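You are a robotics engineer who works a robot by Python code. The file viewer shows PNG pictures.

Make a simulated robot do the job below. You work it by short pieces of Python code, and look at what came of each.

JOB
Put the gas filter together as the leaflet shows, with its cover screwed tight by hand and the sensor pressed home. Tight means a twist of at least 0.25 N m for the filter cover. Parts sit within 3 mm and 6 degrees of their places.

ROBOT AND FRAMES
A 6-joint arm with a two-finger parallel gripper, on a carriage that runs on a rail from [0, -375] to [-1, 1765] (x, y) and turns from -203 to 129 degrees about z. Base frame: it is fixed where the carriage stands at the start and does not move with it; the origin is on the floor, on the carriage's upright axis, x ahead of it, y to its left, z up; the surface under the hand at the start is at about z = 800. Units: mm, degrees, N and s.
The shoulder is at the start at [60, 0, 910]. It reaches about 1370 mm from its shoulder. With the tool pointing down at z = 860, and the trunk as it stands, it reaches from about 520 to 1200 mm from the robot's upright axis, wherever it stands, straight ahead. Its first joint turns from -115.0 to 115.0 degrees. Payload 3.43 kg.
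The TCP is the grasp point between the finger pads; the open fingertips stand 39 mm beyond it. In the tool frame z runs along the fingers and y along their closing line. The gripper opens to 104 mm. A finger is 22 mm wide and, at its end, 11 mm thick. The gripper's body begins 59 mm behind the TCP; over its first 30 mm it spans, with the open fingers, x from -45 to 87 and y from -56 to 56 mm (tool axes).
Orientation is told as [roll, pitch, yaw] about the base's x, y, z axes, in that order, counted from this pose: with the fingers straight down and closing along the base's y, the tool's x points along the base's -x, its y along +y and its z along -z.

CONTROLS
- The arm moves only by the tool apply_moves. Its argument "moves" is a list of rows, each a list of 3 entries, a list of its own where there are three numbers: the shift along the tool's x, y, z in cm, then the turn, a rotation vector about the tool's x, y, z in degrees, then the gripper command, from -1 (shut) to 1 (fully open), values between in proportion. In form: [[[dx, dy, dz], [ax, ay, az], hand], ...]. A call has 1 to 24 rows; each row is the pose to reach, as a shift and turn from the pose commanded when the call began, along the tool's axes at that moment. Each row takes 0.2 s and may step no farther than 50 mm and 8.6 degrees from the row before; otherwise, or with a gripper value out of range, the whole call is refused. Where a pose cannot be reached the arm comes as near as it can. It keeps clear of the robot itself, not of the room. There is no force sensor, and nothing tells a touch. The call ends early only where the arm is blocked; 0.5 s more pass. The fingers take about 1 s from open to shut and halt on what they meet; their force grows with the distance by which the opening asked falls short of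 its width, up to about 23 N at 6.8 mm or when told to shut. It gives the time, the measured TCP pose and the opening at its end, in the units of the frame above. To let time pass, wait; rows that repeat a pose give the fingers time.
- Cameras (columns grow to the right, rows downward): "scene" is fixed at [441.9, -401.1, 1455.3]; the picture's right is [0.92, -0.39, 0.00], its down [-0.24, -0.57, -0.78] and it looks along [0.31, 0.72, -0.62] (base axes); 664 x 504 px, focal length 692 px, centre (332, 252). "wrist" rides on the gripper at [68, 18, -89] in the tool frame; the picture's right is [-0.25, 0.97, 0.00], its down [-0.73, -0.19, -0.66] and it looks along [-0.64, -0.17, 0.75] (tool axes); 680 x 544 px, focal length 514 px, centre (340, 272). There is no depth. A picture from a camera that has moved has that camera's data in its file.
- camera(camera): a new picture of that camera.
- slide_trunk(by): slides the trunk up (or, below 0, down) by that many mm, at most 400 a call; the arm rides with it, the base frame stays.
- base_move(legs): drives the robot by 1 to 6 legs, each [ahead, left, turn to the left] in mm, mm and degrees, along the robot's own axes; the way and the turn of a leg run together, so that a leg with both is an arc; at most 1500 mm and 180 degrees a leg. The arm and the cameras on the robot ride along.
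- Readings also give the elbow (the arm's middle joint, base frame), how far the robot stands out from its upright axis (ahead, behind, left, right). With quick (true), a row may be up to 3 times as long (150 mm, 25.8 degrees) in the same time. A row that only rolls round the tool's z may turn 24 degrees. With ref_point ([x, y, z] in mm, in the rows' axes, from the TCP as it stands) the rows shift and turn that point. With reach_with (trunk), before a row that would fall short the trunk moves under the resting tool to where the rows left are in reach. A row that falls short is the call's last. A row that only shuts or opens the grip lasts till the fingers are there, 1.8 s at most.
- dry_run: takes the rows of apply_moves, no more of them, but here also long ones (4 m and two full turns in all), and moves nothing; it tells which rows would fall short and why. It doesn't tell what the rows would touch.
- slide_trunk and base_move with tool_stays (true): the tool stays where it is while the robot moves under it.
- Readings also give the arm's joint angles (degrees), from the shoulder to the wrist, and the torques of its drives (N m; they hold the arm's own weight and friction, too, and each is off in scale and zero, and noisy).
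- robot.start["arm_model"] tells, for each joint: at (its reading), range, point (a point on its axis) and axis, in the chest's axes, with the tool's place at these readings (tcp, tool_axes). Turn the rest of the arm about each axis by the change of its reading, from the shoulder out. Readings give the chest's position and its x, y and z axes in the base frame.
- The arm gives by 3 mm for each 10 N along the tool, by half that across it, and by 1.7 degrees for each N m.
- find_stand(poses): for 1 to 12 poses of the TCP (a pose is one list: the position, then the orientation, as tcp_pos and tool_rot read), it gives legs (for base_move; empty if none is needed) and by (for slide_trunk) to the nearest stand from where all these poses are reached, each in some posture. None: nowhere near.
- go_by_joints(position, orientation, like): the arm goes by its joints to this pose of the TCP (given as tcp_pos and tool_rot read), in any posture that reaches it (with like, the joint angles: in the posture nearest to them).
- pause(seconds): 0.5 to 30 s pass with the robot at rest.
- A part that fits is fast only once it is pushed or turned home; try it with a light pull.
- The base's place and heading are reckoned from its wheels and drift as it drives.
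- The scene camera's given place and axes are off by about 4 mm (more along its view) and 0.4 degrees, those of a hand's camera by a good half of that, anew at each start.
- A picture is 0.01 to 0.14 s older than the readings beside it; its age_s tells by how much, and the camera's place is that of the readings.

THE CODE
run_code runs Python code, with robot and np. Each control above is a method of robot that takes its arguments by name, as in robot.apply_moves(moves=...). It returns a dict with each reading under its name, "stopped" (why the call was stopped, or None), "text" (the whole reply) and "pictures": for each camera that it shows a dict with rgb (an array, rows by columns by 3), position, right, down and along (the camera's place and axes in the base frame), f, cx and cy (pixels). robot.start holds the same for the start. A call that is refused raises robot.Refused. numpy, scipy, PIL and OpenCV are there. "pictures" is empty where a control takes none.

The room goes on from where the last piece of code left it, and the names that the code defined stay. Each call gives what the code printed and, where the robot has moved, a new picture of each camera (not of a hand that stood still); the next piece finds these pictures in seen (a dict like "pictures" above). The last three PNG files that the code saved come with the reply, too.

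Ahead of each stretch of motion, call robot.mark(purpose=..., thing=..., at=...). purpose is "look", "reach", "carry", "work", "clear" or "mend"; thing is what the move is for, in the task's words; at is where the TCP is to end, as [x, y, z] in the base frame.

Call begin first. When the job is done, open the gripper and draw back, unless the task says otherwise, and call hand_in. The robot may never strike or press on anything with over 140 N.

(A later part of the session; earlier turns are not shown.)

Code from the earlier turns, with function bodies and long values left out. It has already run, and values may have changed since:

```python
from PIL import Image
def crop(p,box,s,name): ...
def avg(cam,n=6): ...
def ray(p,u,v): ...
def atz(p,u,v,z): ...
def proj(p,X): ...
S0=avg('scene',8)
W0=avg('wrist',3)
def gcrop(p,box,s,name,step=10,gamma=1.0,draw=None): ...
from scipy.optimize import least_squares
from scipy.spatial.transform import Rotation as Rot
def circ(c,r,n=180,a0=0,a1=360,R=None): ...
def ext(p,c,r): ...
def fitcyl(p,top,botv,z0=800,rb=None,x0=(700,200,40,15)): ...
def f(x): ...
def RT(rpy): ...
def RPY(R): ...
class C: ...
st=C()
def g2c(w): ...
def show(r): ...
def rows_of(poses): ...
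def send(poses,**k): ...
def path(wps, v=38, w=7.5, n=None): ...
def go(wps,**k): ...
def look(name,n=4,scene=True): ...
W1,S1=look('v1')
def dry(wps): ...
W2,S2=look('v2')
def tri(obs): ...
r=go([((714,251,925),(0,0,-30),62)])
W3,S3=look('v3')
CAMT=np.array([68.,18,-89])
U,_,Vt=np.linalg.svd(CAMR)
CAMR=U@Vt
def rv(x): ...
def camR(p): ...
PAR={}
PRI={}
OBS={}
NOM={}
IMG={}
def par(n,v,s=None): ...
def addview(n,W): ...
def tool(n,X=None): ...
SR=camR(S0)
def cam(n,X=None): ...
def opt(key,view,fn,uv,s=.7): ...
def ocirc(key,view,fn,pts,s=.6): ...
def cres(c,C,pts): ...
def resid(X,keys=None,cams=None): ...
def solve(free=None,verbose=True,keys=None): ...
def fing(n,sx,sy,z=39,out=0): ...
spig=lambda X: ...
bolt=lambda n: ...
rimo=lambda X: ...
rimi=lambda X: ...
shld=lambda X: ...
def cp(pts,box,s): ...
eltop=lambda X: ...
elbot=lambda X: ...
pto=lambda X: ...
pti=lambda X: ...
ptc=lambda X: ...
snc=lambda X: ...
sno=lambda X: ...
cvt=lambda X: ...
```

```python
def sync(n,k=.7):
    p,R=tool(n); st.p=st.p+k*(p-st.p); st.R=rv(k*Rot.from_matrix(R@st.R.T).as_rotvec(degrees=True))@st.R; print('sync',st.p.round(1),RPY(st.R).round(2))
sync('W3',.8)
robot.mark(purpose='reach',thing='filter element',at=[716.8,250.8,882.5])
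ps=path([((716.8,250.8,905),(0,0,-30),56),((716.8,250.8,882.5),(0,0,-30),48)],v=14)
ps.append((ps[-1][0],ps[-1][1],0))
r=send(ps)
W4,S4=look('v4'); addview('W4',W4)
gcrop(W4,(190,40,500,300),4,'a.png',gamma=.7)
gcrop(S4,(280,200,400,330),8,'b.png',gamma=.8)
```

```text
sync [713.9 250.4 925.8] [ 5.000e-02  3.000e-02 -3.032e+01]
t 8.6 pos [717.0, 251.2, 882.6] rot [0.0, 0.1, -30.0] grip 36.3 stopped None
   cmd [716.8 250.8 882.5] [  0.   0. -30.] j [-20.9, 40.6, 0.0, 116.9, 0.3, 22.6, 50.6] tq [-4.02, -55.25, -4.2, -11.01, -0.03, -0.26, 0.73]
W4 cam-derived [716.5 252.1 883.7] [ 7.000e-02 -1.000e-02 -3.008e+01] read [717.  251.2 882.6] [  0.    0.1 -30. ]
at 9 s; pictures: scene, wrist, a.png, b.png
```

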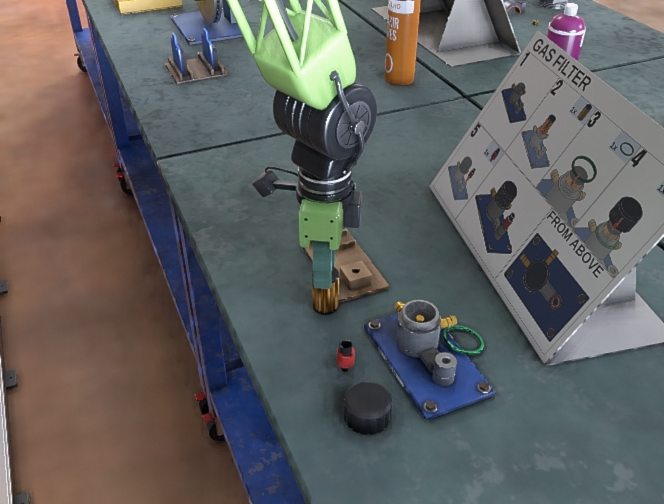

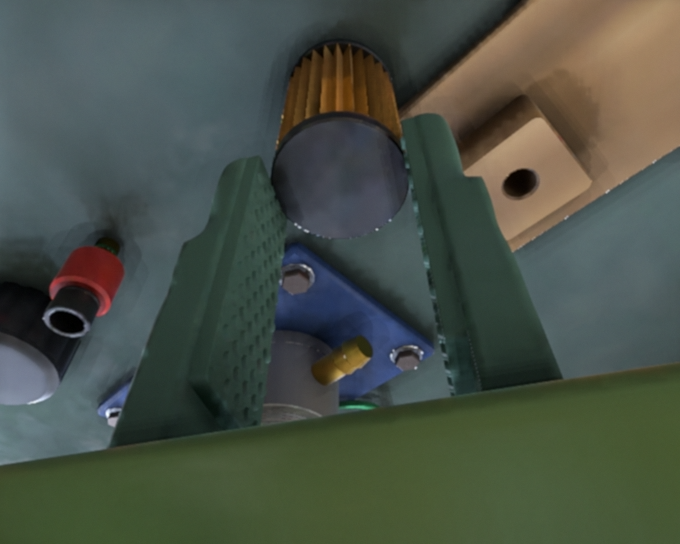

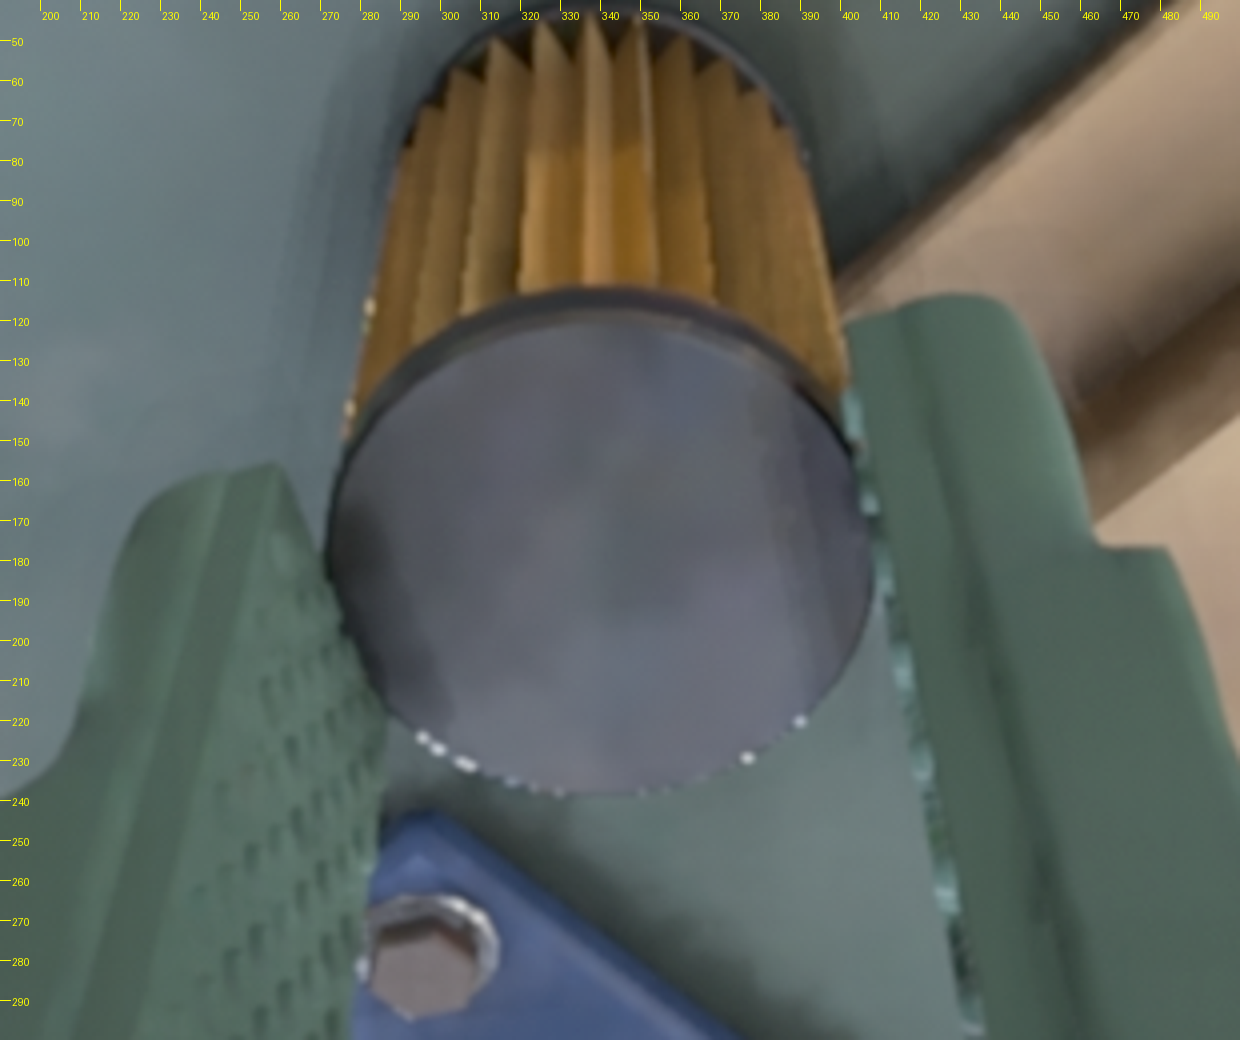

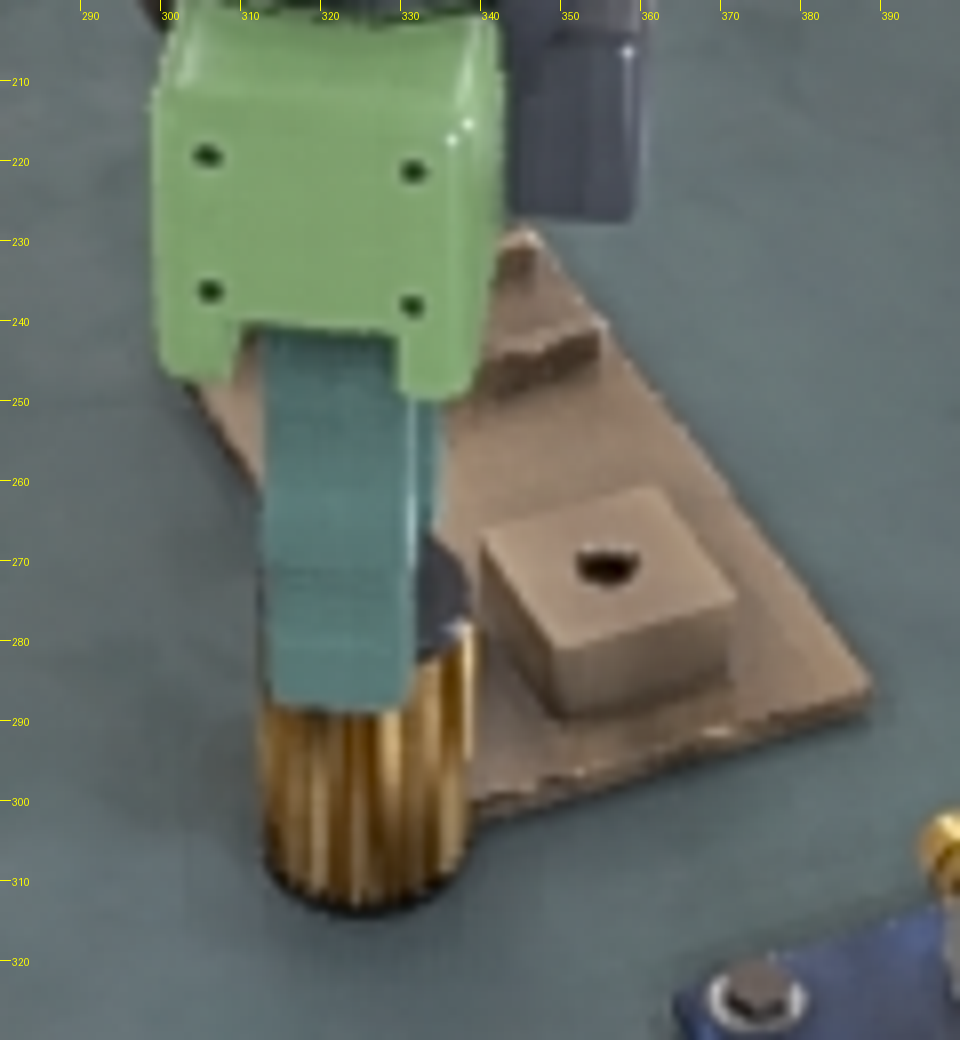

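```python
par('E4',[717,251,854.4])
e4=lambda X:(X['E4'],X['E'][3]); e4b=lambda X:(np.r_[X['E4'][:2],X['zt']],X['E'][3])
ocirc('et4','W4',e4,cp([(328,560),(600,315),(610,795),(877,560),(423,738),(465,765),(748,758),(800,721)],(190,40),4))
OBS['e4z']=('x',None,lambda X:(X['E4'][2]-X['E'][2])/.2,None,1)
opt('f4L','W4',fing('W4',1,-1),(258.5,155.3),1.5);opt('f4R','W4',fing('W4',1,1),(400.8,121),1.5)
opt('b14','W4',bolt('b1'),(295.8,283));
opt('s4a','S',fing('W4',1,-1,out=7),(313.3,288),1);opt('s4b','S',fing('W4',-1,-1,out=7),(331,289),1)
gcrop(W4,(0,220,140,420),6,'a.png',gamma=.7)
gcrop(W4,(380,80,620,400),4,'b.png',gamma=.7)
solve()
p,R=tool('W4'); print('el top in tool',R.T@(PAR['E4']-p))
```

```text
sc [-0.01 -1.85  0.08 -0.32 -0.39 -0.03] +- [2.9 2.9 3.  0.2 0.2 0.2]
wc [ 0.14 -0.16  3.38  0.12 -0.39 -0.18] +- [0.6 0.5 0.9 0.2 0.2 0.2]
dg [1.07] +- [0.2]
fw [10.68] +- [0.2]
v_W0 [-0.02 -0.28 -0.47 -0.02  0.    0.  ] +- [0.5 0.5 0.6 0.1 0.1 0.1]
v_W1 [ 0. -0.  0. -0.  0. -0.] +- [0.5 0.5 0.5 0.1 0.1 0.1]
v_W2 [ 0.42 -0.31  0.31 -0.07 -0.08  0.07] +- [0.4 0.4 0.4 0.1 0.1 0.1]
v_W3 [-0.14  0.63  0.08  0.05  0.    0.01] +- [0.4 0.4 0.4 0.1 0.1 0.1]
H [797.05 133.32] +- [0.6 0.6]
rim [855.49  23.22  19.08] +- [0.7 0.1 0.1]
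sh [843.31  27.17] +- [0.9 0.3]
spz [845.57] +- [0.8]
b1 [759.71 182.68] +- [0.6 0.6]
b2 [760.54  34.11] +- [0.9 0.9]
b3 [833.64 182.97] +- [0.9 0.7]
bz [805.89] +- [0.9]
E [717.22 250.76 853.34  17.81] +- [0.5 0.5 0.8 0.1]
zt [794.12] +- [1.2]
port [797.74  67.15 833.48  13.12   5.36] +- [0.8 0.8 0.8 0.2 0.2]
Sn [694.49 132.84 839.63   8.12] +- [0.6 0.7 0.8 0.2]
Cv [689.5   57.53 824.5   24.26] +- [0.8 0.9 0.9 0.3]
v_W4 [-0.23  0.05  0.17 -0.    0.03 -0.03] +- [0.4 0.4 0.4 0.1 0.1 0.1]
E4 [717.33 251.43 853.39] +- [0.6 0.5 0.8]
{'f3L': 1.7, 'f3R': 0.3, 'f3L2': 0.8, 'f2L': 1.7, 'f2R': 2.6, 'f2L2': 1.9, 's3far': 1.3, 's3a': 0.6, 's3b': 0.1, 's2a': 1.2, 's2b': 0.8, 's0a': 1.2, 's0b': 1.3, 'spS': 0.2, 'sp2': 0.1, 'sp3': 0.1, 'b1S': 0.2, 'b12': 0.3, 'b13': 0.3, 'b2S': 0.1, 'b22': 0.1, 'b32': 0.4, 'b33': 0.5, 'ri3': 0.4, 'ro3': 0.7, 'ri2': 0.5, 'ro2': 0.5, 'riS': 0.3, 'roS': 0.4, 'sh3': 0.6, 'sh2': 0.4, 'shS': 0.2, 'et3': 0.3, 'eb3': 0.3, 'etS': 0.2, 'ebS': 0.3, 'pc3': 0.3, 'pcS': 0.2, 'po3': 0.6, 'poS': 0.2, 'pi3': 0.4, 'snS': 0.1, 'sn2': 1.8, 'sn3': 0.3, 'cv3': 0.6, 'cvS': 0.2, 'et4': 0.3, 'e4z': 0.3, 'f4L': 7.1, 'f4R': 7.4, 'b14': 0.3, 's4a': 1.7, 's4b': 1.9}
el top in tool [-0.88389377  0.14677319 29.9293294 ]
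at 9 s; pictures: a.png, b.png
```

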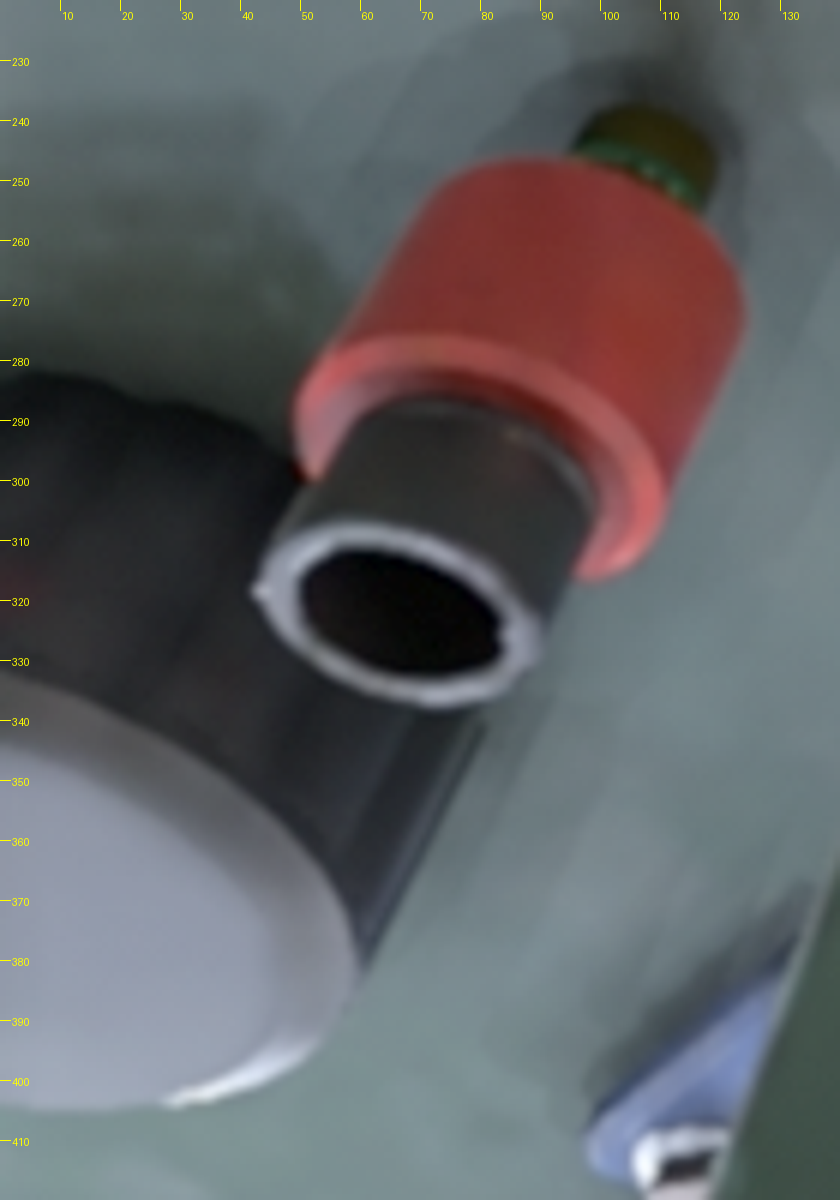

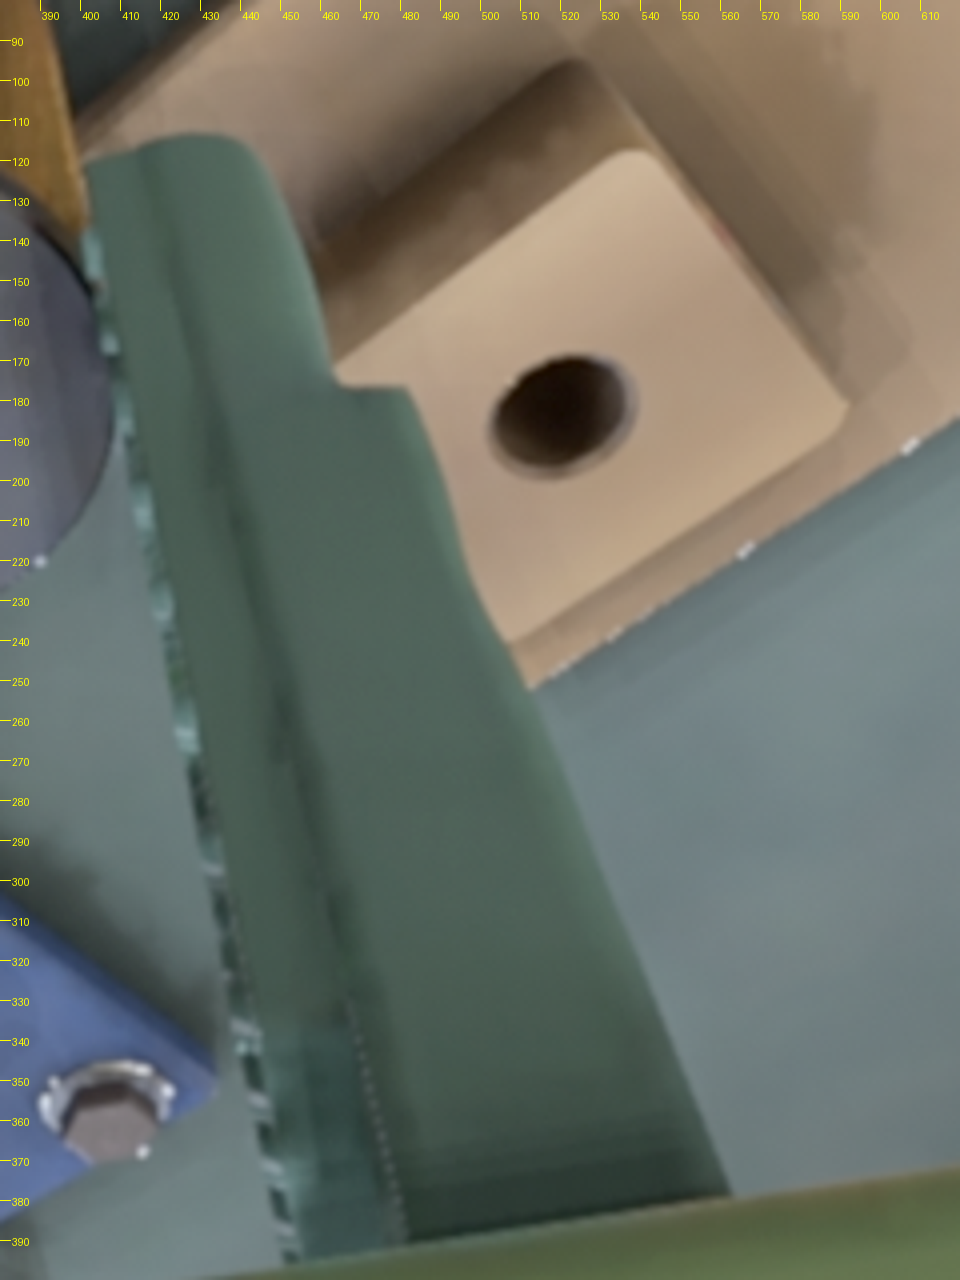

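```python
gcrop(W0,(120,40,220,200),6,'a.png',gamma=.7); gcrop(W0,(490,40,590,200),6,'b.png',gamma=.7)
a=Image.open('a.png');b=Image.open('b.png');c=Image.new('RGB',(1200,960));c.paste(a,(0,0));c.paste(b,(600,0));c.save('a.png')
par('tz0',39,.3)
for n in '234': par('tz'+n,35,10)
def fing(n,sx,sy,out=0):
    def fn(X):
        p,R=tool(n,X); return p+R@np.array([sx*X['fw'][0],sy*(NOM[n][2]/2+X['dg'][0]+out),X['tz'+n[1:]][0]])
    return fn
opt('f3L','W3',fing('W3',1,-1),(212.7,157.8),1);opt('f3R','W3',fing('W3',1,1),(453,98.7),1);opt('f3L2','W3',fing('W3',-1,-1),(243.5,220),1.5)
opt('f2L','W2',fing('W2',1,-1),(191.8,159.5),1);opt('f2R','W2',fing('W2',1,1),(481,88),1);opt('f2L2','W2',fing('W2',-1,-1),(223.7,221.5),1.5)
opt('s3far','S',fing('W3',-1,1),(334.7,238.5),.8)
opt('s3a','S',fing('W3',1,-1,out=7),(310.3,273),1);opt('s3b','S',fing('W3',-1,-1,out=7),(328,274.3),1)
opt('s2a','S',fing('W2',1,-1,out=7),(355.3,229.5),1);opt('s2b','S',fing('W2',-1,-1,out=7),(374,229.8),1)
opt('s0a','S',fing('W0',1,1),(520.2,129.3),1);opt('s0b','S',fing('W0',-1,1),(533.2,126.5),1)
opt('f4L','W4',fing('W4',1,-1),(258.5,155.3),1.);opt('f4R','W4',fing('W4',1,1),(400.8,121),1.)
opt('s4a','S',fing('W4',1,-1,out=7),(313.3,288),1);opt('s4b','S',fing('W4',-1,-1,out=7),(331,289),1)
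opt('b34','W4',bolt('b3'),(407.5,362))
opt('sn4','W4',snc,(66.3,322),1)
ocirc('sn4c','W4',sno,cp([(255,590),(350,523),(540,650),(440,707)],(0,220),6))
par('wh',[775,265,815]); opt('wh4','W4',lambda X:X['wh'],(520.7,184));opt('whS','S',lambda X:X['wh'],(355.9,270.7),.5)
solve()
p,R=tool('W4'); print('el top in tool',R.T@(PAR['E4']-p))
```

```text
sc [ 4.55  2.73 -0.91 -0.06 -0.06 -0.2 ] +- [3.  3.  2.8 0.2 0.2 0.2]
wc [-1.16 -0.22 -0.79  0.13 -0.3   0.01] +- [0.6 0.5 1.3 0.2 0.2 0.1]
dg [0.52] +- [0.2]
fw [10.62] +- [0.2]
v_W0 [ 0.02 -0.07 -0.08 -0.    0.    0.  ] +- [0.5 0.5 0.5 0.1 0.1 0.1]
v_W1 [-0.  0.  0.  0.  0. -0.] +- [0.5 0.5 0.5 0.1 0.1 0.1]
v_W2 [ 0.15 -0.17  0.04 -0.04 -0.02  0.04] +- [0.4 0.4 0.4 0.1 0.1 0.1]
v_W3 [ 0.08  0.61 -0.05  0.04 -0.02  0.  ] +- [0.4 0.4 0.4 0.1 0.1 0.1]
H [796.12 134.13] +- [0.5 0.6]
rim [861.03  22.96  18.87] +- [1.3 0.1 0.1]
sh [848.97  26.88] +- [1.4 0.3]
spz [851.21] +- [1.3]
b1 [759.   183.21] +- [0.6 0.5]
b2 [759.34  36.15] +- [0.8 1. ]
b3 [832.38 183.29] +- [0.8 0.6]
bz [812.2] +- [1.4]
E [717.36 250.74 859.72  17.48] +- [0.5 0.5 1.4 0.1]
zt [800.74] +- [1.6]
port [796.52  68.69 839.13  12.99   5.29] +- [0.7 0.8 1.4 0.2 0.2]
Sn [694.7  134.3  845.67   8.06] +- [0.5 0.7 1.4 0.1]
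Cv [689.44  59.7  830.47  23.98] +- [0.7 0.9 1.5 0.3]
v_W4 [-0.33 -0.34  0.09 -0.01  0.01 -0.03] +- [0.4 0.4 0.4 0.1 0.1 0.1]
E4 [716.95 251.28 859.73] +- [0.5 0.5 1.4]
tz0 [39.03] +- [0.3]
tz2 [34.47] +- [1.3]
tz3 [32.18] +- [1.3]
tz4 [27.47] +- [1.3]
wh [775.41 278.76 823.38] +- [0.8 0.6 1.7]
{'f3L': 0.8, 'f3R': 0.3, 'f3L2': 0.9, 'f2L': 0.3, 'f2R': 1.1, 'f2L2': 0.4, 's3far': 1.2, 's3a': 0.6, 's3b': 0.3, 's2a': 0.7, 's2b': 0.6, 's0a': 0.5, 's0b': 0.5, 'spS': 0.1, 'sp2': 0.1, 'sp3': 0.1, 'b1S': 0.1, 'b12': 0.3, 'b13': 0.5, 'b2S': 0.2, 'b22': 0.1, 'b32': 0.5, 'b33': 0.3, 'ri3': 0.4, 'ro3': 0.8, 'ri2': 0.5, 'ro2': 0.4, 'riS': 0.3, 'roS': 0.4, 'sh3': 0.6, 'sh2': 0.4, 'shS': 0.2, 'et3': 0.2, 'eb3': 0.3, 'etS': 0.2, 'ebS': 0.3, 'pc3': 0.3, 'pcS': 0.1, 'po3': 0.6, 'poS': 0.2, 'pi3': 0.4, 'snS': 0.1, 'sn2': 1.2, 'sn3': 0.3, 'cv3': 0.6, 'cvS': 0.2, 'et4': 0.2, 'e4z': 0.1, 'f4L': 1.0, 'f4R': 1.7, 'b14': 0.3, 's4a': 0.7, 's4b': 0.4, 'b34': 0.2, 'sn4': 0.6, 'sn4c': 0.2, 'wh4': 0.0, 'whS': 0.1}
el top in tool [-0.4969993   0.22728985 23.50466184]
at 9 s; pictures: b.png, a.png
```

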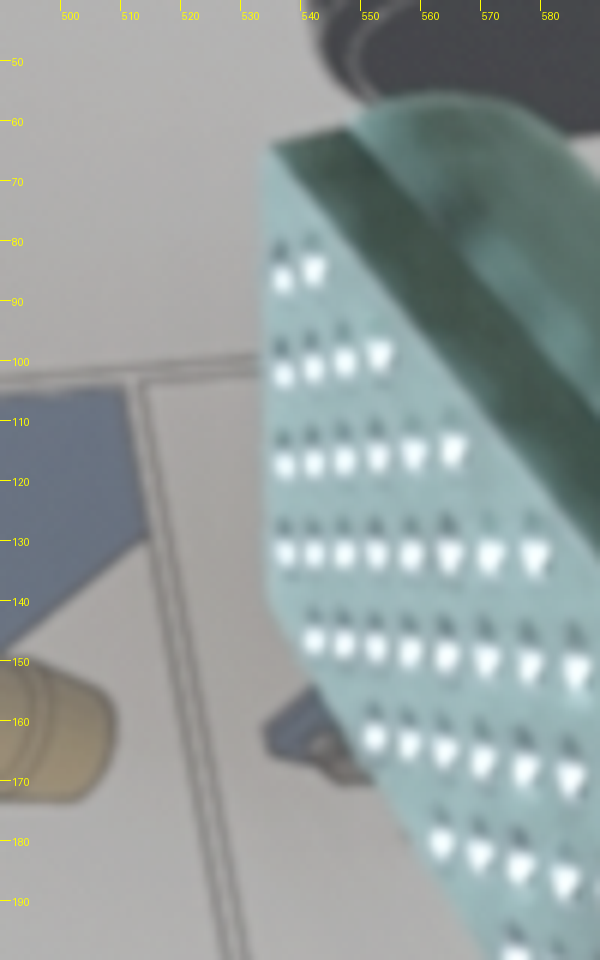

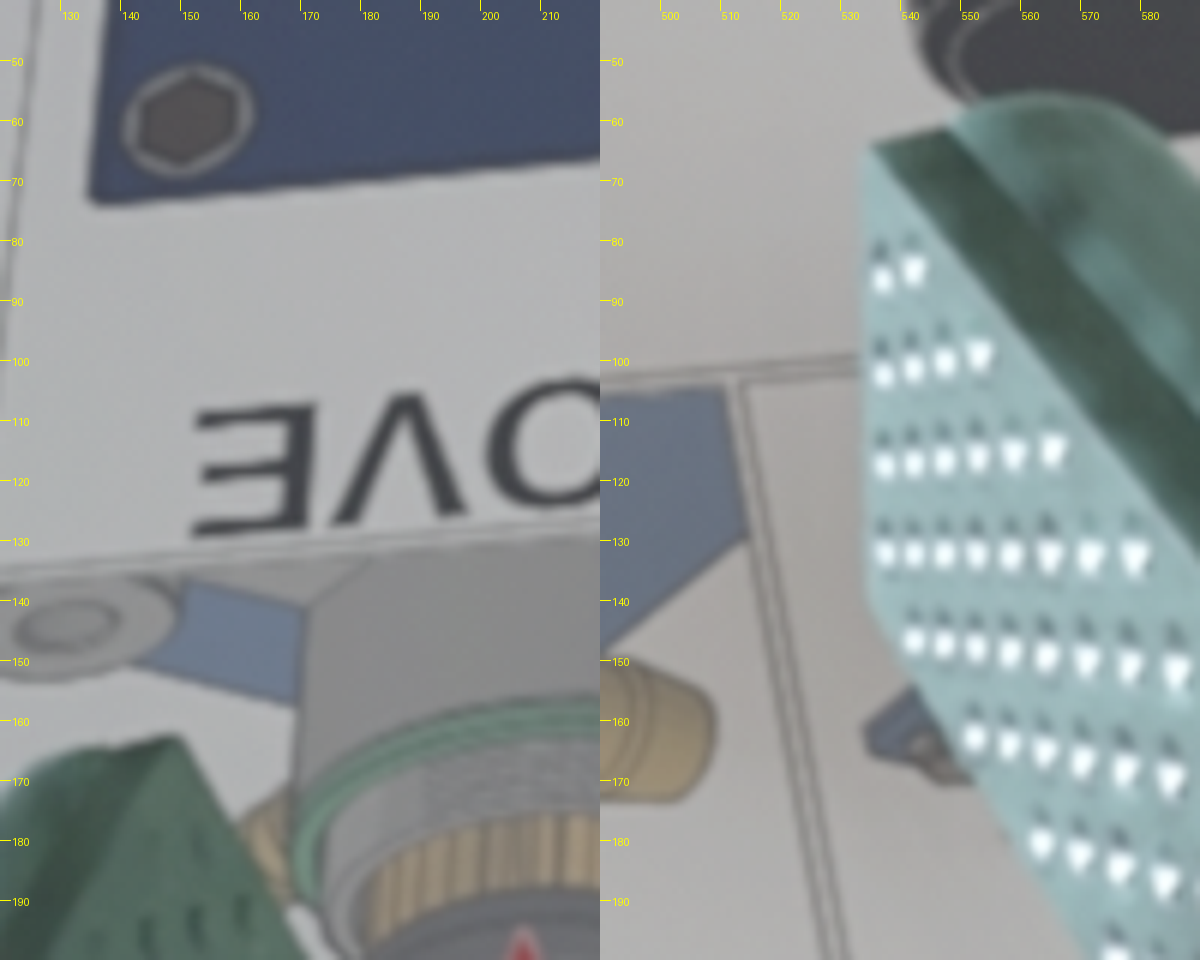

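```python
tipz=lambda g:39-0.168*(104-g)
sync('W4',.5)
robot.mark(purpose='carry',thing='filter element',at=[795.6,134.2,950])
o=(0,0,-30)
r=go([((718,249,920),o,0),((750,202,960),o,0),((790,142,960),o,0),((795.6,134.2,950),o,0)],v=24)
W5,S5=look('v5'); addview('W5',W5)
gcrop(W5,(220,0,460,260),4,'a.png',gamma=.7)
gcrop(S5,(370,210,480,345),8,'b.png',gamma=.8)
```

```text
sync [716.6 251.1 882.9] [ 1.000e-02  2.000e-02 -3.004e+01]
t 11.3 pos [795.5, 134.9, 949.2] rot [0.2, 0.1, -29.9] grip 0.0 stopped None
   cmd [795.6 134.2 950. ] [  0.   0. -30.] j [-10.3, 38.0, 0.0, 109.3, 0.2, 32.8, 40.1] tq [-3.46, -54.43, -4.2, -13.26, -0.15, -0.24, 0.69]
W5 cam-derived [796.7 134.5 950.5] [ -0.04   0.04 -30.04] read [795.5 134.9 949.2] [  0.2   0.1 -29.9]
at 11 s; pictures: scene, wrist, a.png, b.png
```

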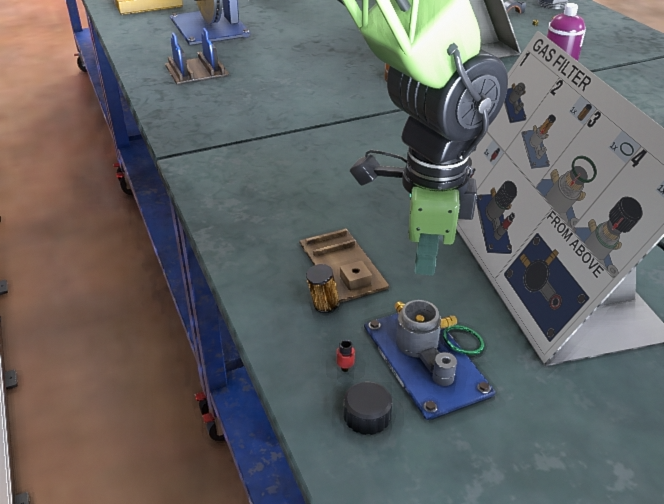

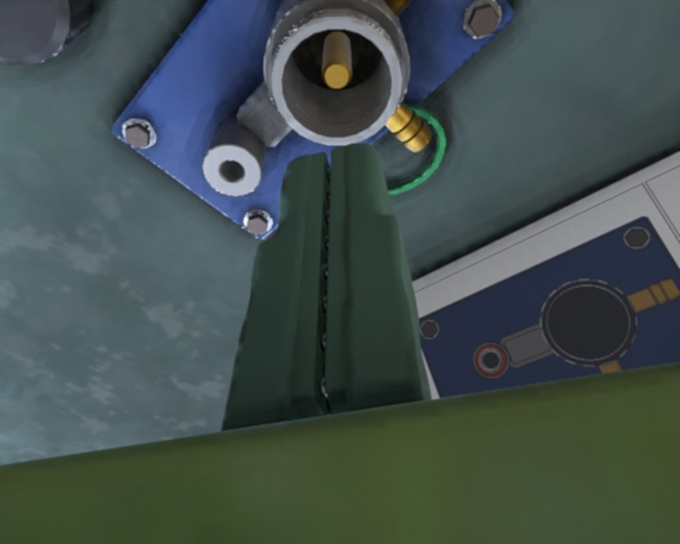

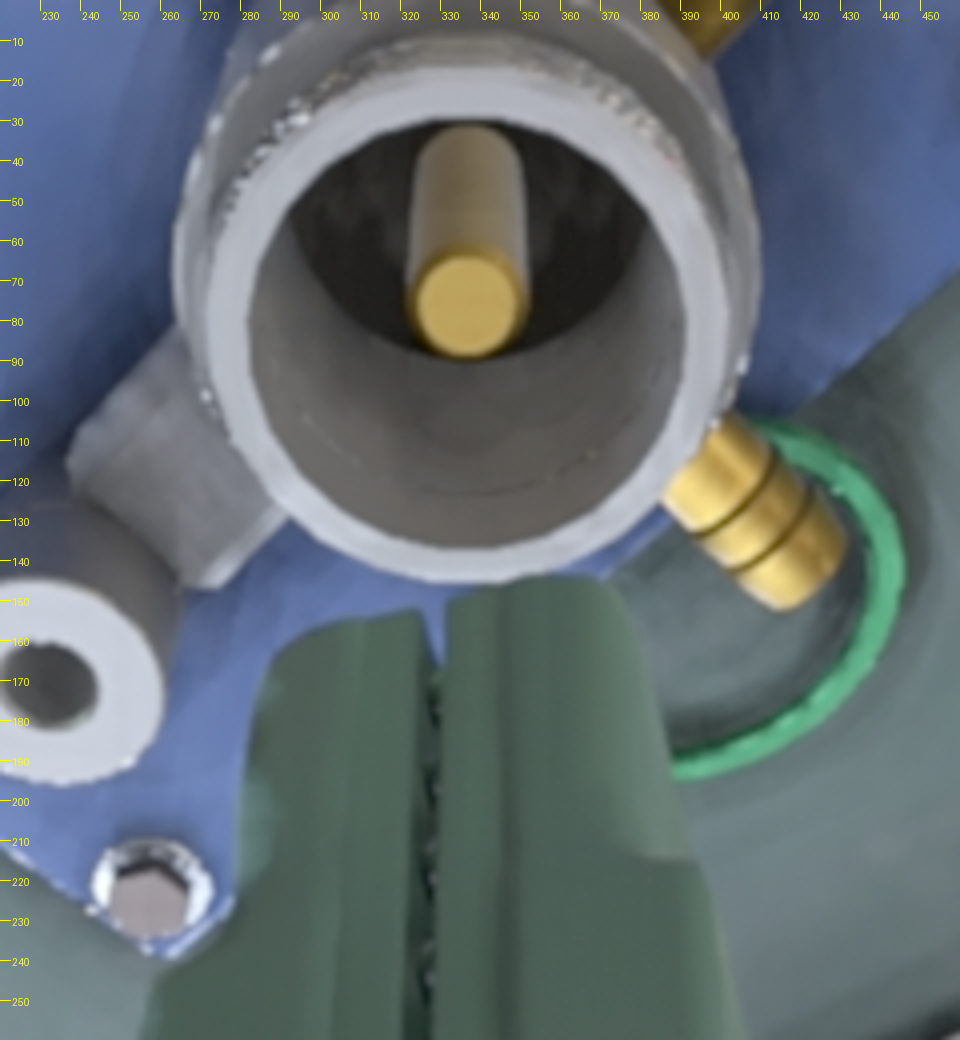

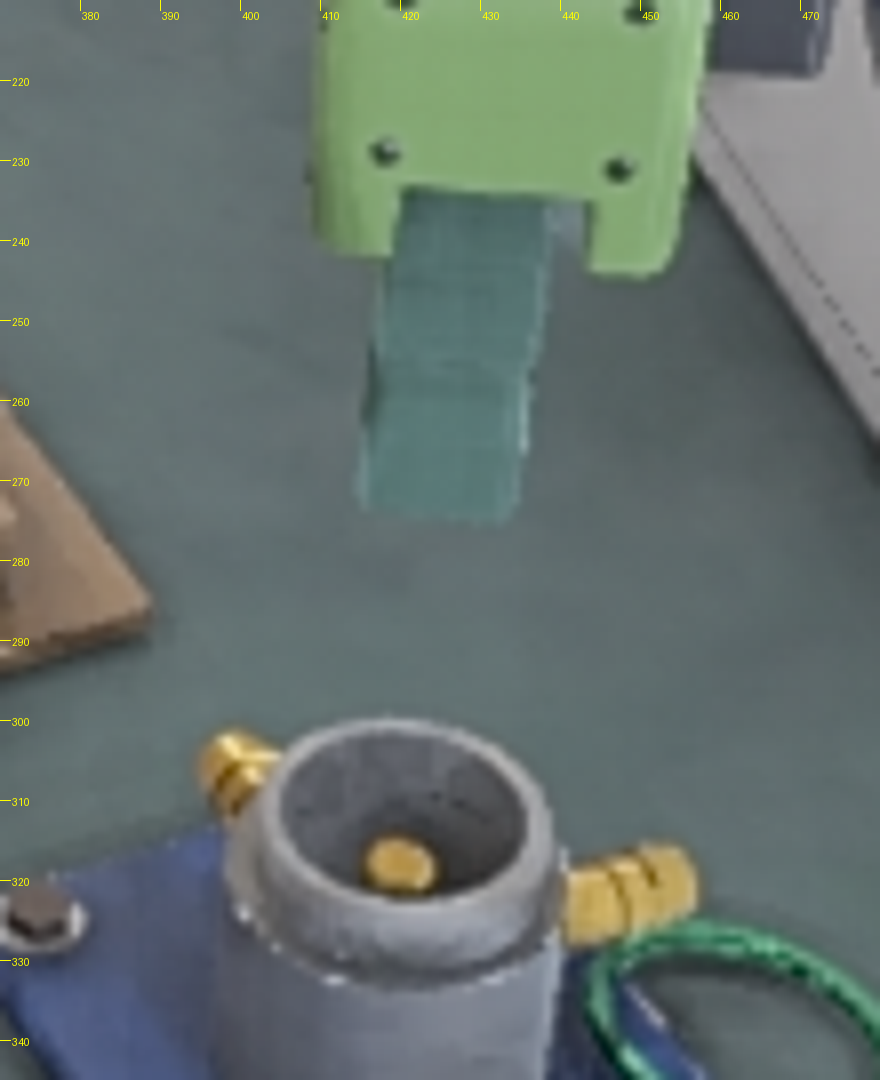

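```python
import time
ims=[]
for i in range(4):
    q=robot.camera(camera='scene')['pictures']['scene']; ims.append(q['rgb'][245:330,290:365]); time.sleep(.7)
Image.fromarray(np.hstack([S5['rgb'][245:330,290:365]]+ims)).resize((75*5*4,85*4),Image.BICUBIC).save('a.png')
S5b=avg('scene',5); gcrop(S5b,(290,240,380,330),11,'b.png',gamma=.8)
```

```text
at 11 s; pictures: a.png, b.png
```

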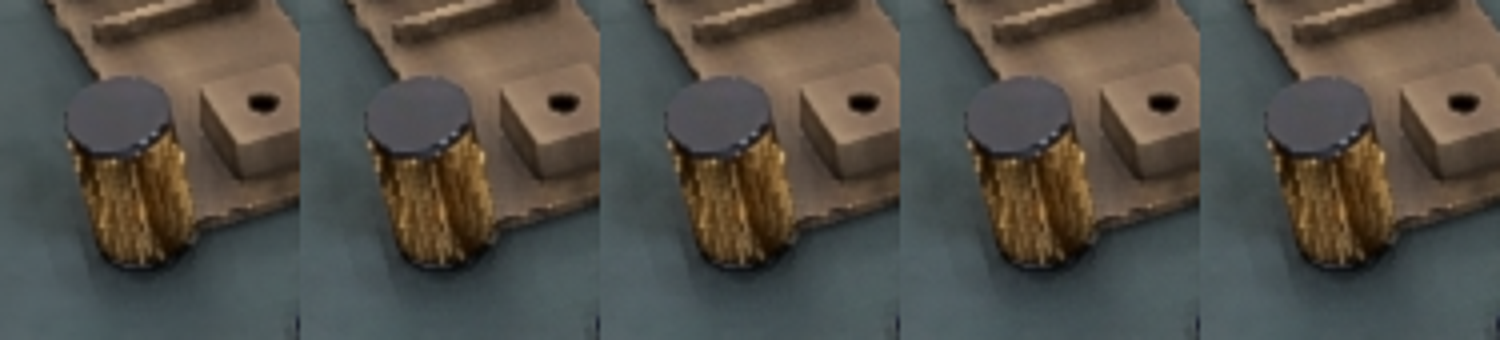

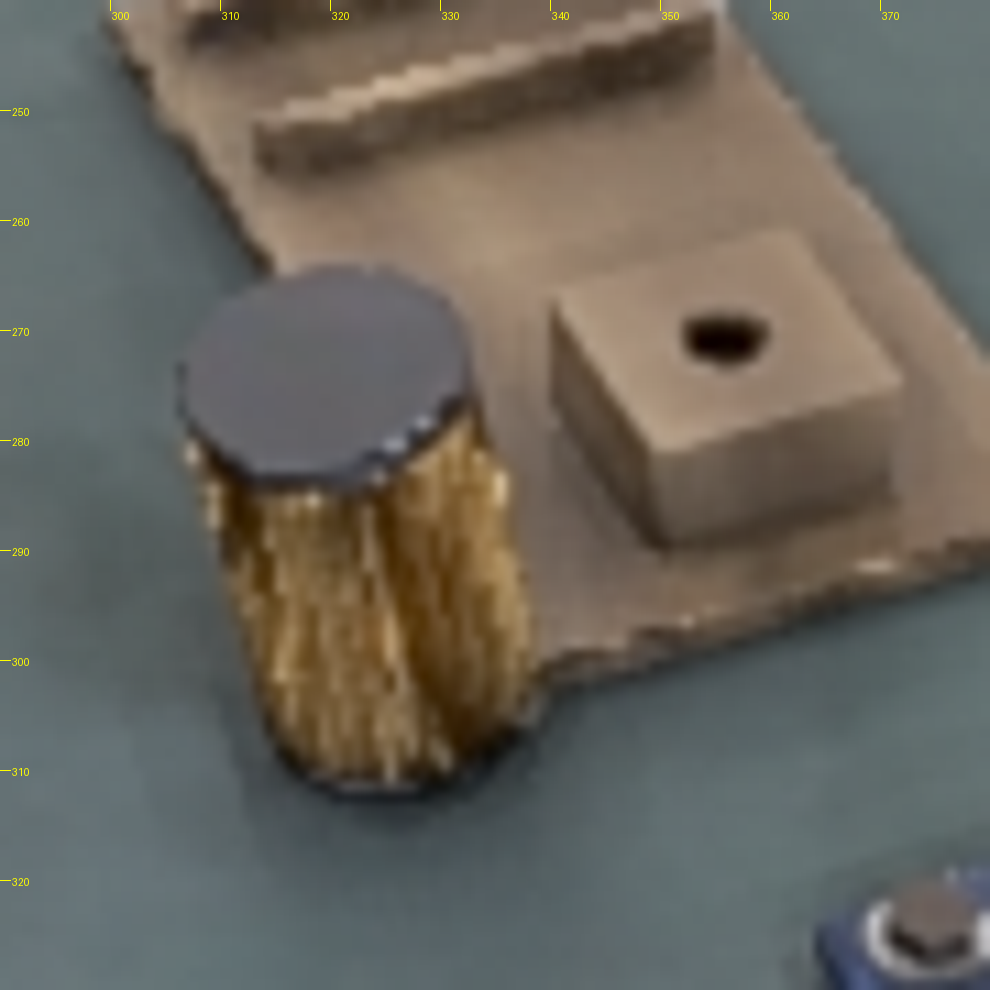

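```python
B=(220,0)
ocirc('ri5','W5',rimi,cp([(247,325),(687,325),(468,119),(470,549),(310,175),(625,175),(310,480),(625,480)],B,4))
ocirc('ro5','W5',rimo,cp([(206,330),(728,330),(470,65),(470,584),(290,518),(672,497)],B,4))
ocirc('sh5','W5',shld,cp([(172,270),(762,260),(215,125),(272,50),(742,365),(207,397)],B,4),1)
opt('sp5','W5',spig,(336.8,76.5),.5)
opt('pc5','W5',ptc,(232,171.3),.6); ocirc('po5','W5',pto,cp([(165,690),(35,579),(65,785),(128,762)],B,4)); ocirc('pi5','W5',pti,cp([(99,688),(45,641),(52,730)],B,4))
par('b4',[833,36]); opt('b45','W5',bolt('b4'),(257.7,225));opt('b4S','S',bolt('b4'),(484.3,386),.5)
opt('b25','W5',bolt('b2'),(137.5,136.5),1);opt('b35','W5',bolt('b3'),(484.5,21),1)
par('fl',815); ocirc('fl5','W5',lambda X:(np.r_[X['H'],X['fl']],X['rim'][2]),cp([(290,215),(330,300),(400,347),(535,347),(610,295),(645,225)],B,4),1)
par('E5',[708,253,861,0,-9])
def Rt(x): return rv([x[0],x[1],0])
e5=lambda X:(X['E5'][:3],X['E'][3],Rt(X['E5'][3:]))
e5b=lambda X:(X['E5'][:3]-Rt(X['E5'][3:])[:,2]*(X['E'][2]-X['zt'][0]),X['E'][3],Rt(X['E5'][3:]))
ocirc('e5t','S',e5,cp([(180,385),(472,360),(345,264),(305,474),(230,295),(430,290),(420,430),(220,450)],(290,240),11),.5)
ocirc('e5b','S',e5b,cp([(385,803),(290,770),(480,775),(535,715),(262,725)],(290,240),11),.7)
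OBS['e5z']=('x',None,lambda X:(circ(*e5b(X)[:2],R=e5b(X)[2])[:,2].min()-X['zt'][0])/.3,None,1)
solve()
print(e5b(PAR))
```

```text
sc [ 3.59  2.32 -1.08 -0.08 -0.16 -0.18] +- [2.8 2.8 2.8 0.2 0.2 0.2]
wc [-0.75 -0.13 -0.59  0.13 -0.42  0.05] +- [0.5 0.4 1.2 0.1 0.2 0.1]
dg [0.6] +- [0.2]
fw [10.64] +- [0.2]
v_W0 [ 0.02 -0.05 -0.05 -0.    0.    0.  ] +- [0.5 0.5 0.5 0.1 0.1 0.1]
v_W1 [ 0.  0.  0. -0.  0.  0.] +- [0.5 0.5 0.5 0.1 0.1 0.1]
v_W2 [ 0.09 -0.29  0.11 -0.05 -0.03  0.04] +- [0.4 0.4 0.4 0.1 0.1 0.1]
v_W3 [ 0.04  0.58  0.02  0.03 -0.02 -0.02] +- [0.3 0.4 0.4 0.1 0.1 0.1]
H [796.15 133.8 ] +- [0.4 0.4]
rim [861.08  22.95  19.06] +- [1.2 0.1 0.1]
sh [848.83  26.79] +- [1.3 0.2]
spz [851.29] +- [1.2]
b1 [759.2  182.84] +- [0.5 0.5]
b2 [759.63  35.49] +- [0.7 0.8]
b3 [832.98 182.7 ] +- [0.6 0.5]
bz [811.8] +- [1.3]
E [717.44 250.62 859.3   17.55] +- [0.4 0.4 1.3 0.1]
zt [800.33] +- [1.5]
port [796.45  68.17 839.29  12.85   5.47] +- [0.5 0.6 1.3 0.1 0.1]
Sn [694.61 133.92 845.39   8.09] +- [0.5 0.6 1.3 0.1]
Cv [689.3   59.24 830.36  24.03] +- [0.6 0.8 1.4 0.2]
v_W4 [-0.31 -0.41  0.08 -0.02  0.02 -0.03] +- [0.4 0.4 0.4 0.1 0.1 0.1]
E4 [717.   251.18 859.31] +- [0.5 0.5 1.3]
tz0 [39.02] +- [0.3]
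tz2 [34.8] +- [1.2]
tz3 [32.55] +- [1.2]
tz4 [27.85] +- [1.3]
wh [775.6  278.69 823.08] +- [0.8 0.5 1.6]
v_W5 [ 0.1   0.17 -0.15  0.02 -0.01  0.01] +- [0.4 0.4 0.4 0.1 0.1 0.1]
b4 [833.43  35.41] +- [0.8 0.8]
fl [816.82] +- [1.5]
E5 [ 7.0888e+02  2.5158e+02  8.6144e+02  4.7000e-01 -9.8600e+00] +- [0.7 0.9 1.3 1.3 0.8]
{'f3L': 0.8, 'f3R': 0.2, 'f3L2': 0.8, 'f2L': 0.2, 'f2R': 1.1, 'f2L2': 0.3, 's3far': 1.1, 's3a': 0.6, 's3b': 0.4, 's2a': 0.7, 's2b': 0.5, 's0a': 0.5, 's0b': 0.4, 'spS': 0.2, 'sp2': 0.2, 'sp3': 0.1, 'b1S': 0.0, 'b12': 0.3, 'b13': 0.5, 'b2S': 0.2, 'b22': 0.1, 'b32': 0.7, 'b33': 0.3, 'ri3': 0.6, 'ro3': 0.8, 'ri2': 0.5, 'ro2': 0.4, 'riS': 0.2, 'roS': 0.4, 'sh3': 0.6, 'sh2': 0.4, 'shS': 0.2, 'et3': 0.2, 'eb3': 0.4, 'etS': 0.2, 'ebS': 0.3, 'pc3': 0.2, 'pcS': 0.2, 'po3': 0.8, 'poS': 0.1, 'pi3': 0.4, 'snS': 0.1, 'sn2': 1.4, 'sn3': 0.4, 'cv3': 0.5, 'cvS': 0.1, 'et4': 0.3, 'e4z': 0.1, 'f4L': 1.1, 'f4R': 1.7, 'b14': 0.3, 's4a': 0.7, 's4b': 0.5, 'b34': 0.2, 'sn4': 0.6, 'sn4c': 0.1, 'wh4': 0.0, 'whS': 0.1, 'ri5': 0.8, 'ro5': 0.6, 'sh5': 0.6, 'sp5': 0.1, 'pc5': 0.1, 'po5': 0.4, 'pi5': 0.3, 'b45': 0.2, 'b4S': 0.3, 'b25': 0.4, 'b35': 0.3, 'fl5': 0.4, 'e5t': 0.3, 'e5b': 0.2, 'e5z': 0.0}
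(array([718.98351322, 252.05936708, 803.34398401]), np.float64(17.546217278636004), array([[ 9.85221105e-01, -7.06731805e-04, -1.71285947e-01],
       [-7.06731805e-04,  9.99966204e-01, -8.19095223e-03],
       [ 1.71285947e-01,  8.19095223e-03,  9.85187308e-01]]))
at 11 s; pictures: none, as the robot has not moved
```

```python
sync('W5',.5)
ax=Rt(PAR['E5'][3:])[:,2]; top=PAR['E5'][:3].copy()
o=(0.4,-9.9,0)
pre=top+ax*46; fin=top+ax*15
print(pre,fin); t1=dry([(pre,o),(fin,o)]); print(t1)
if 'every' in t1:
    robot.mark(purpose='mend',thing='filter element',at=[float(x) for x in pre])
    r=go([((735,210,942),(0.3,-7,-9),50),(pre,o,56)],v=28)
    W6,S6=look('v6'); addview('W6',W6)
    gcrop(W6,(220,0,460,260),4,'a.png',gamma=.7)
    gcrop(S6,(270,200,390,330),8,'b.png',gamma=.8)
```

```text
sync [795.9 134.5 949.8] [  0.05   0.04 -29.98]
[701.00370193 251.19956639 906.75866689] [706.31356629 251.4534859  876.21786032]
would fall short: row 1, 2 (row 1: the arm would meet the robot's body; short by 16.0 mm and 3.0 degrees; no clear posture reaches the last pose from here; it does with the tool turned by [0.0, 15.0, 0.0] degrees about the base axes; with reach_with the robot looks for a place from which the rows are in reach)
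at 11 s; pictures: scene, wrist
```

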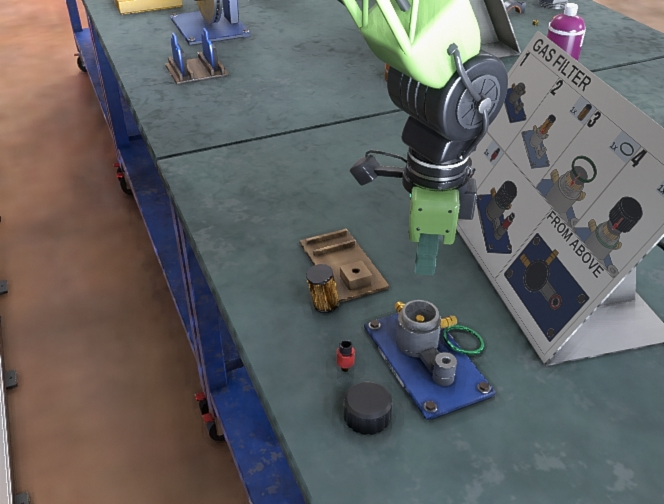

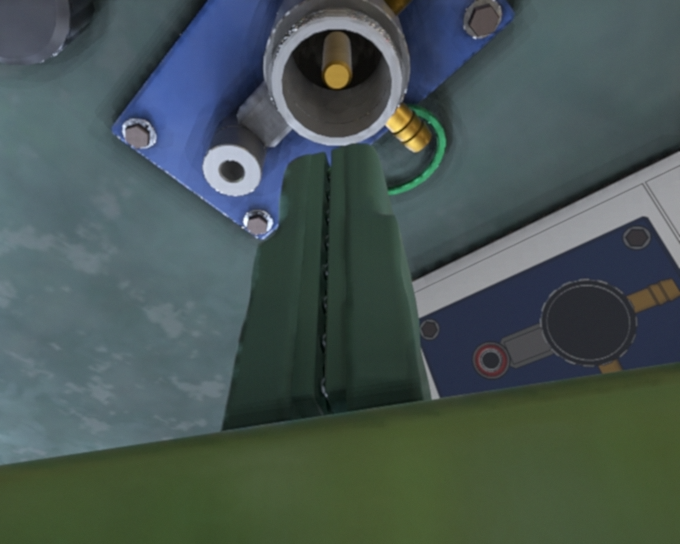

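```python
for pit in (0,-2,-4,-6,-8):
    Rr=RT((0,pit,0)); a=-Rr[:,2]; g0=top-ax*6
    print(pit,dry([(g0+a*52,(0,pit,0)),(g0+a*21,(0,pit,0))])[:150])
print(robot.find_stand(poses=[[*map(float,pre),*o],[*map(float,fin),*o]])['text'])
print(robot.find_stand(poses=[[*map(float,pre),*o],[*map(float,fin),*o],[796,134,960,0,0,0],[683,59,845,0,0,0],[694,134,850,0,0,0],[849,117,830,0,8,0]])['text'])
```

```text
0 every row is in reach
-2 would fall short: row 1, 2 (row 1: the arm would meet the robot's body; short by 4.0 mm and 1.0 degrees; no clear posture reaches the last pose from h
-4 would fall short: row 1, 2 (row 1: the arm would meet the robot's body; short by 7.0 mm and 1.0 degrees; no clear posture reaches the last pose from h
-6 would fall short: row 1, 2 (row 1: the arm would meet the robot's body; short by 11.0 mm and 2.0 degrees; no clear posture reaches the last pose from 
-8 would fall short: row 1, 2 (row 1: the arm would meet the robot's body; short by 13.0 mm and 3.0 degrees; no clear posture reaches the last pose from 
legs: [[0.0, 75.4, 0.0]]
by: 0.0
legs: [[0.0, 75.4, 0.0]]
by: 0.0
at 11 s; pictures: scene, wrist
```

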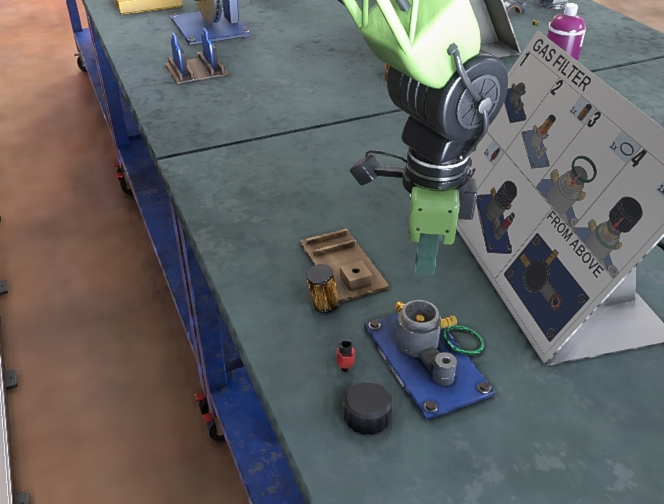

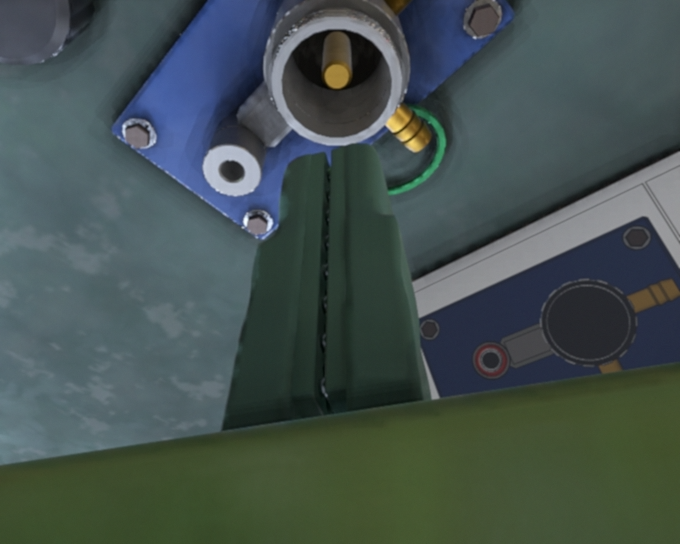

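```python
robot.mark(purpose='mend',thing='filter element',at=[float(x) for x in pre])
r=robot.base_move(legs=[[0,100,0]]); print(r['text']); st.last=r
st.p=np.array(r['tcp_pos']); st.R=RT(r['tool_rot'])
t1=dry([(pre,o),(fin,o)]); print(t1)
W5c,S5c=look('v5c'); addview('W5c',W5c)
if 'every' in t1:
    r=go([((730,248,938),(0.3,-7,-9),50),(pre,o,56)],v=28)
    W6,S6=look('v6'); addview('W6',W6)
    gcrop(W6,(220,0,460,260),4,'a.png',gamma=.7)
    gcrop(S6,(270,200,390,330),8,'b.png',gamma=.8)
    gcrop(W5c,(0,0,500,400),2.5,'c.png',gamma=.8,step=20)
```

```text
t: 12.6
tcp_pos: [796.5, 233.1, 950.0]
tool_rot: [0.2, 0.1, -29.9]
grip_width: 0.0
joint angles: [-10.3, 37.9, 0.0, 109.4, 0.2, 32.7, 40.1]
joint torques: [-4.0, -55.75, -4.21, -13.41, -0.02, -0.08, 0.72]
elbow: [512.8, 180.3, 1526.3]
trunk travel left (down, up): [-625.0, 365.0]
robot x, y, heading: [-2.3, 98.1, 0.2]
stands out: [862.0, 309.0, 1897.0, 703.0]
chest position: [0.9, 97.4, 1009.7]
chest axes: [[1.0, 0.0, 0.0], [0.0, 1.0, 0.0], [0.0, 0.0, 1.0]]
every row is in reach
W5c cam-derived [796.4 232.4 949.9] [  0.04  -0.03 -29.94] read [796.5 233.1 950. ] [  0.2   0.1 -29.9]
t 15.2 pos [700.0, 250.5, 905.2] rot [0.4, -10.0, 0.1] grip 55.6 stopped None
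   cmd [701.  251.2 906.8] [ 0.4 -9.9  0. ] j [-14.1, 35.8, 0.0, 127.0, -16.1, 7.7, 29.8] tq [-4.03, -50.25, -4.08, -10.11, 0.04, -0.41, 0.68]
W6 cam-derived [700.  250.9 906.3] [  0.26 -10.11   0.16] read [700.  250.5 905.2] [  0.4 -10.    0.1]
at 15 s; pictures: scene, wrist, a.png, b.png, c.png
```

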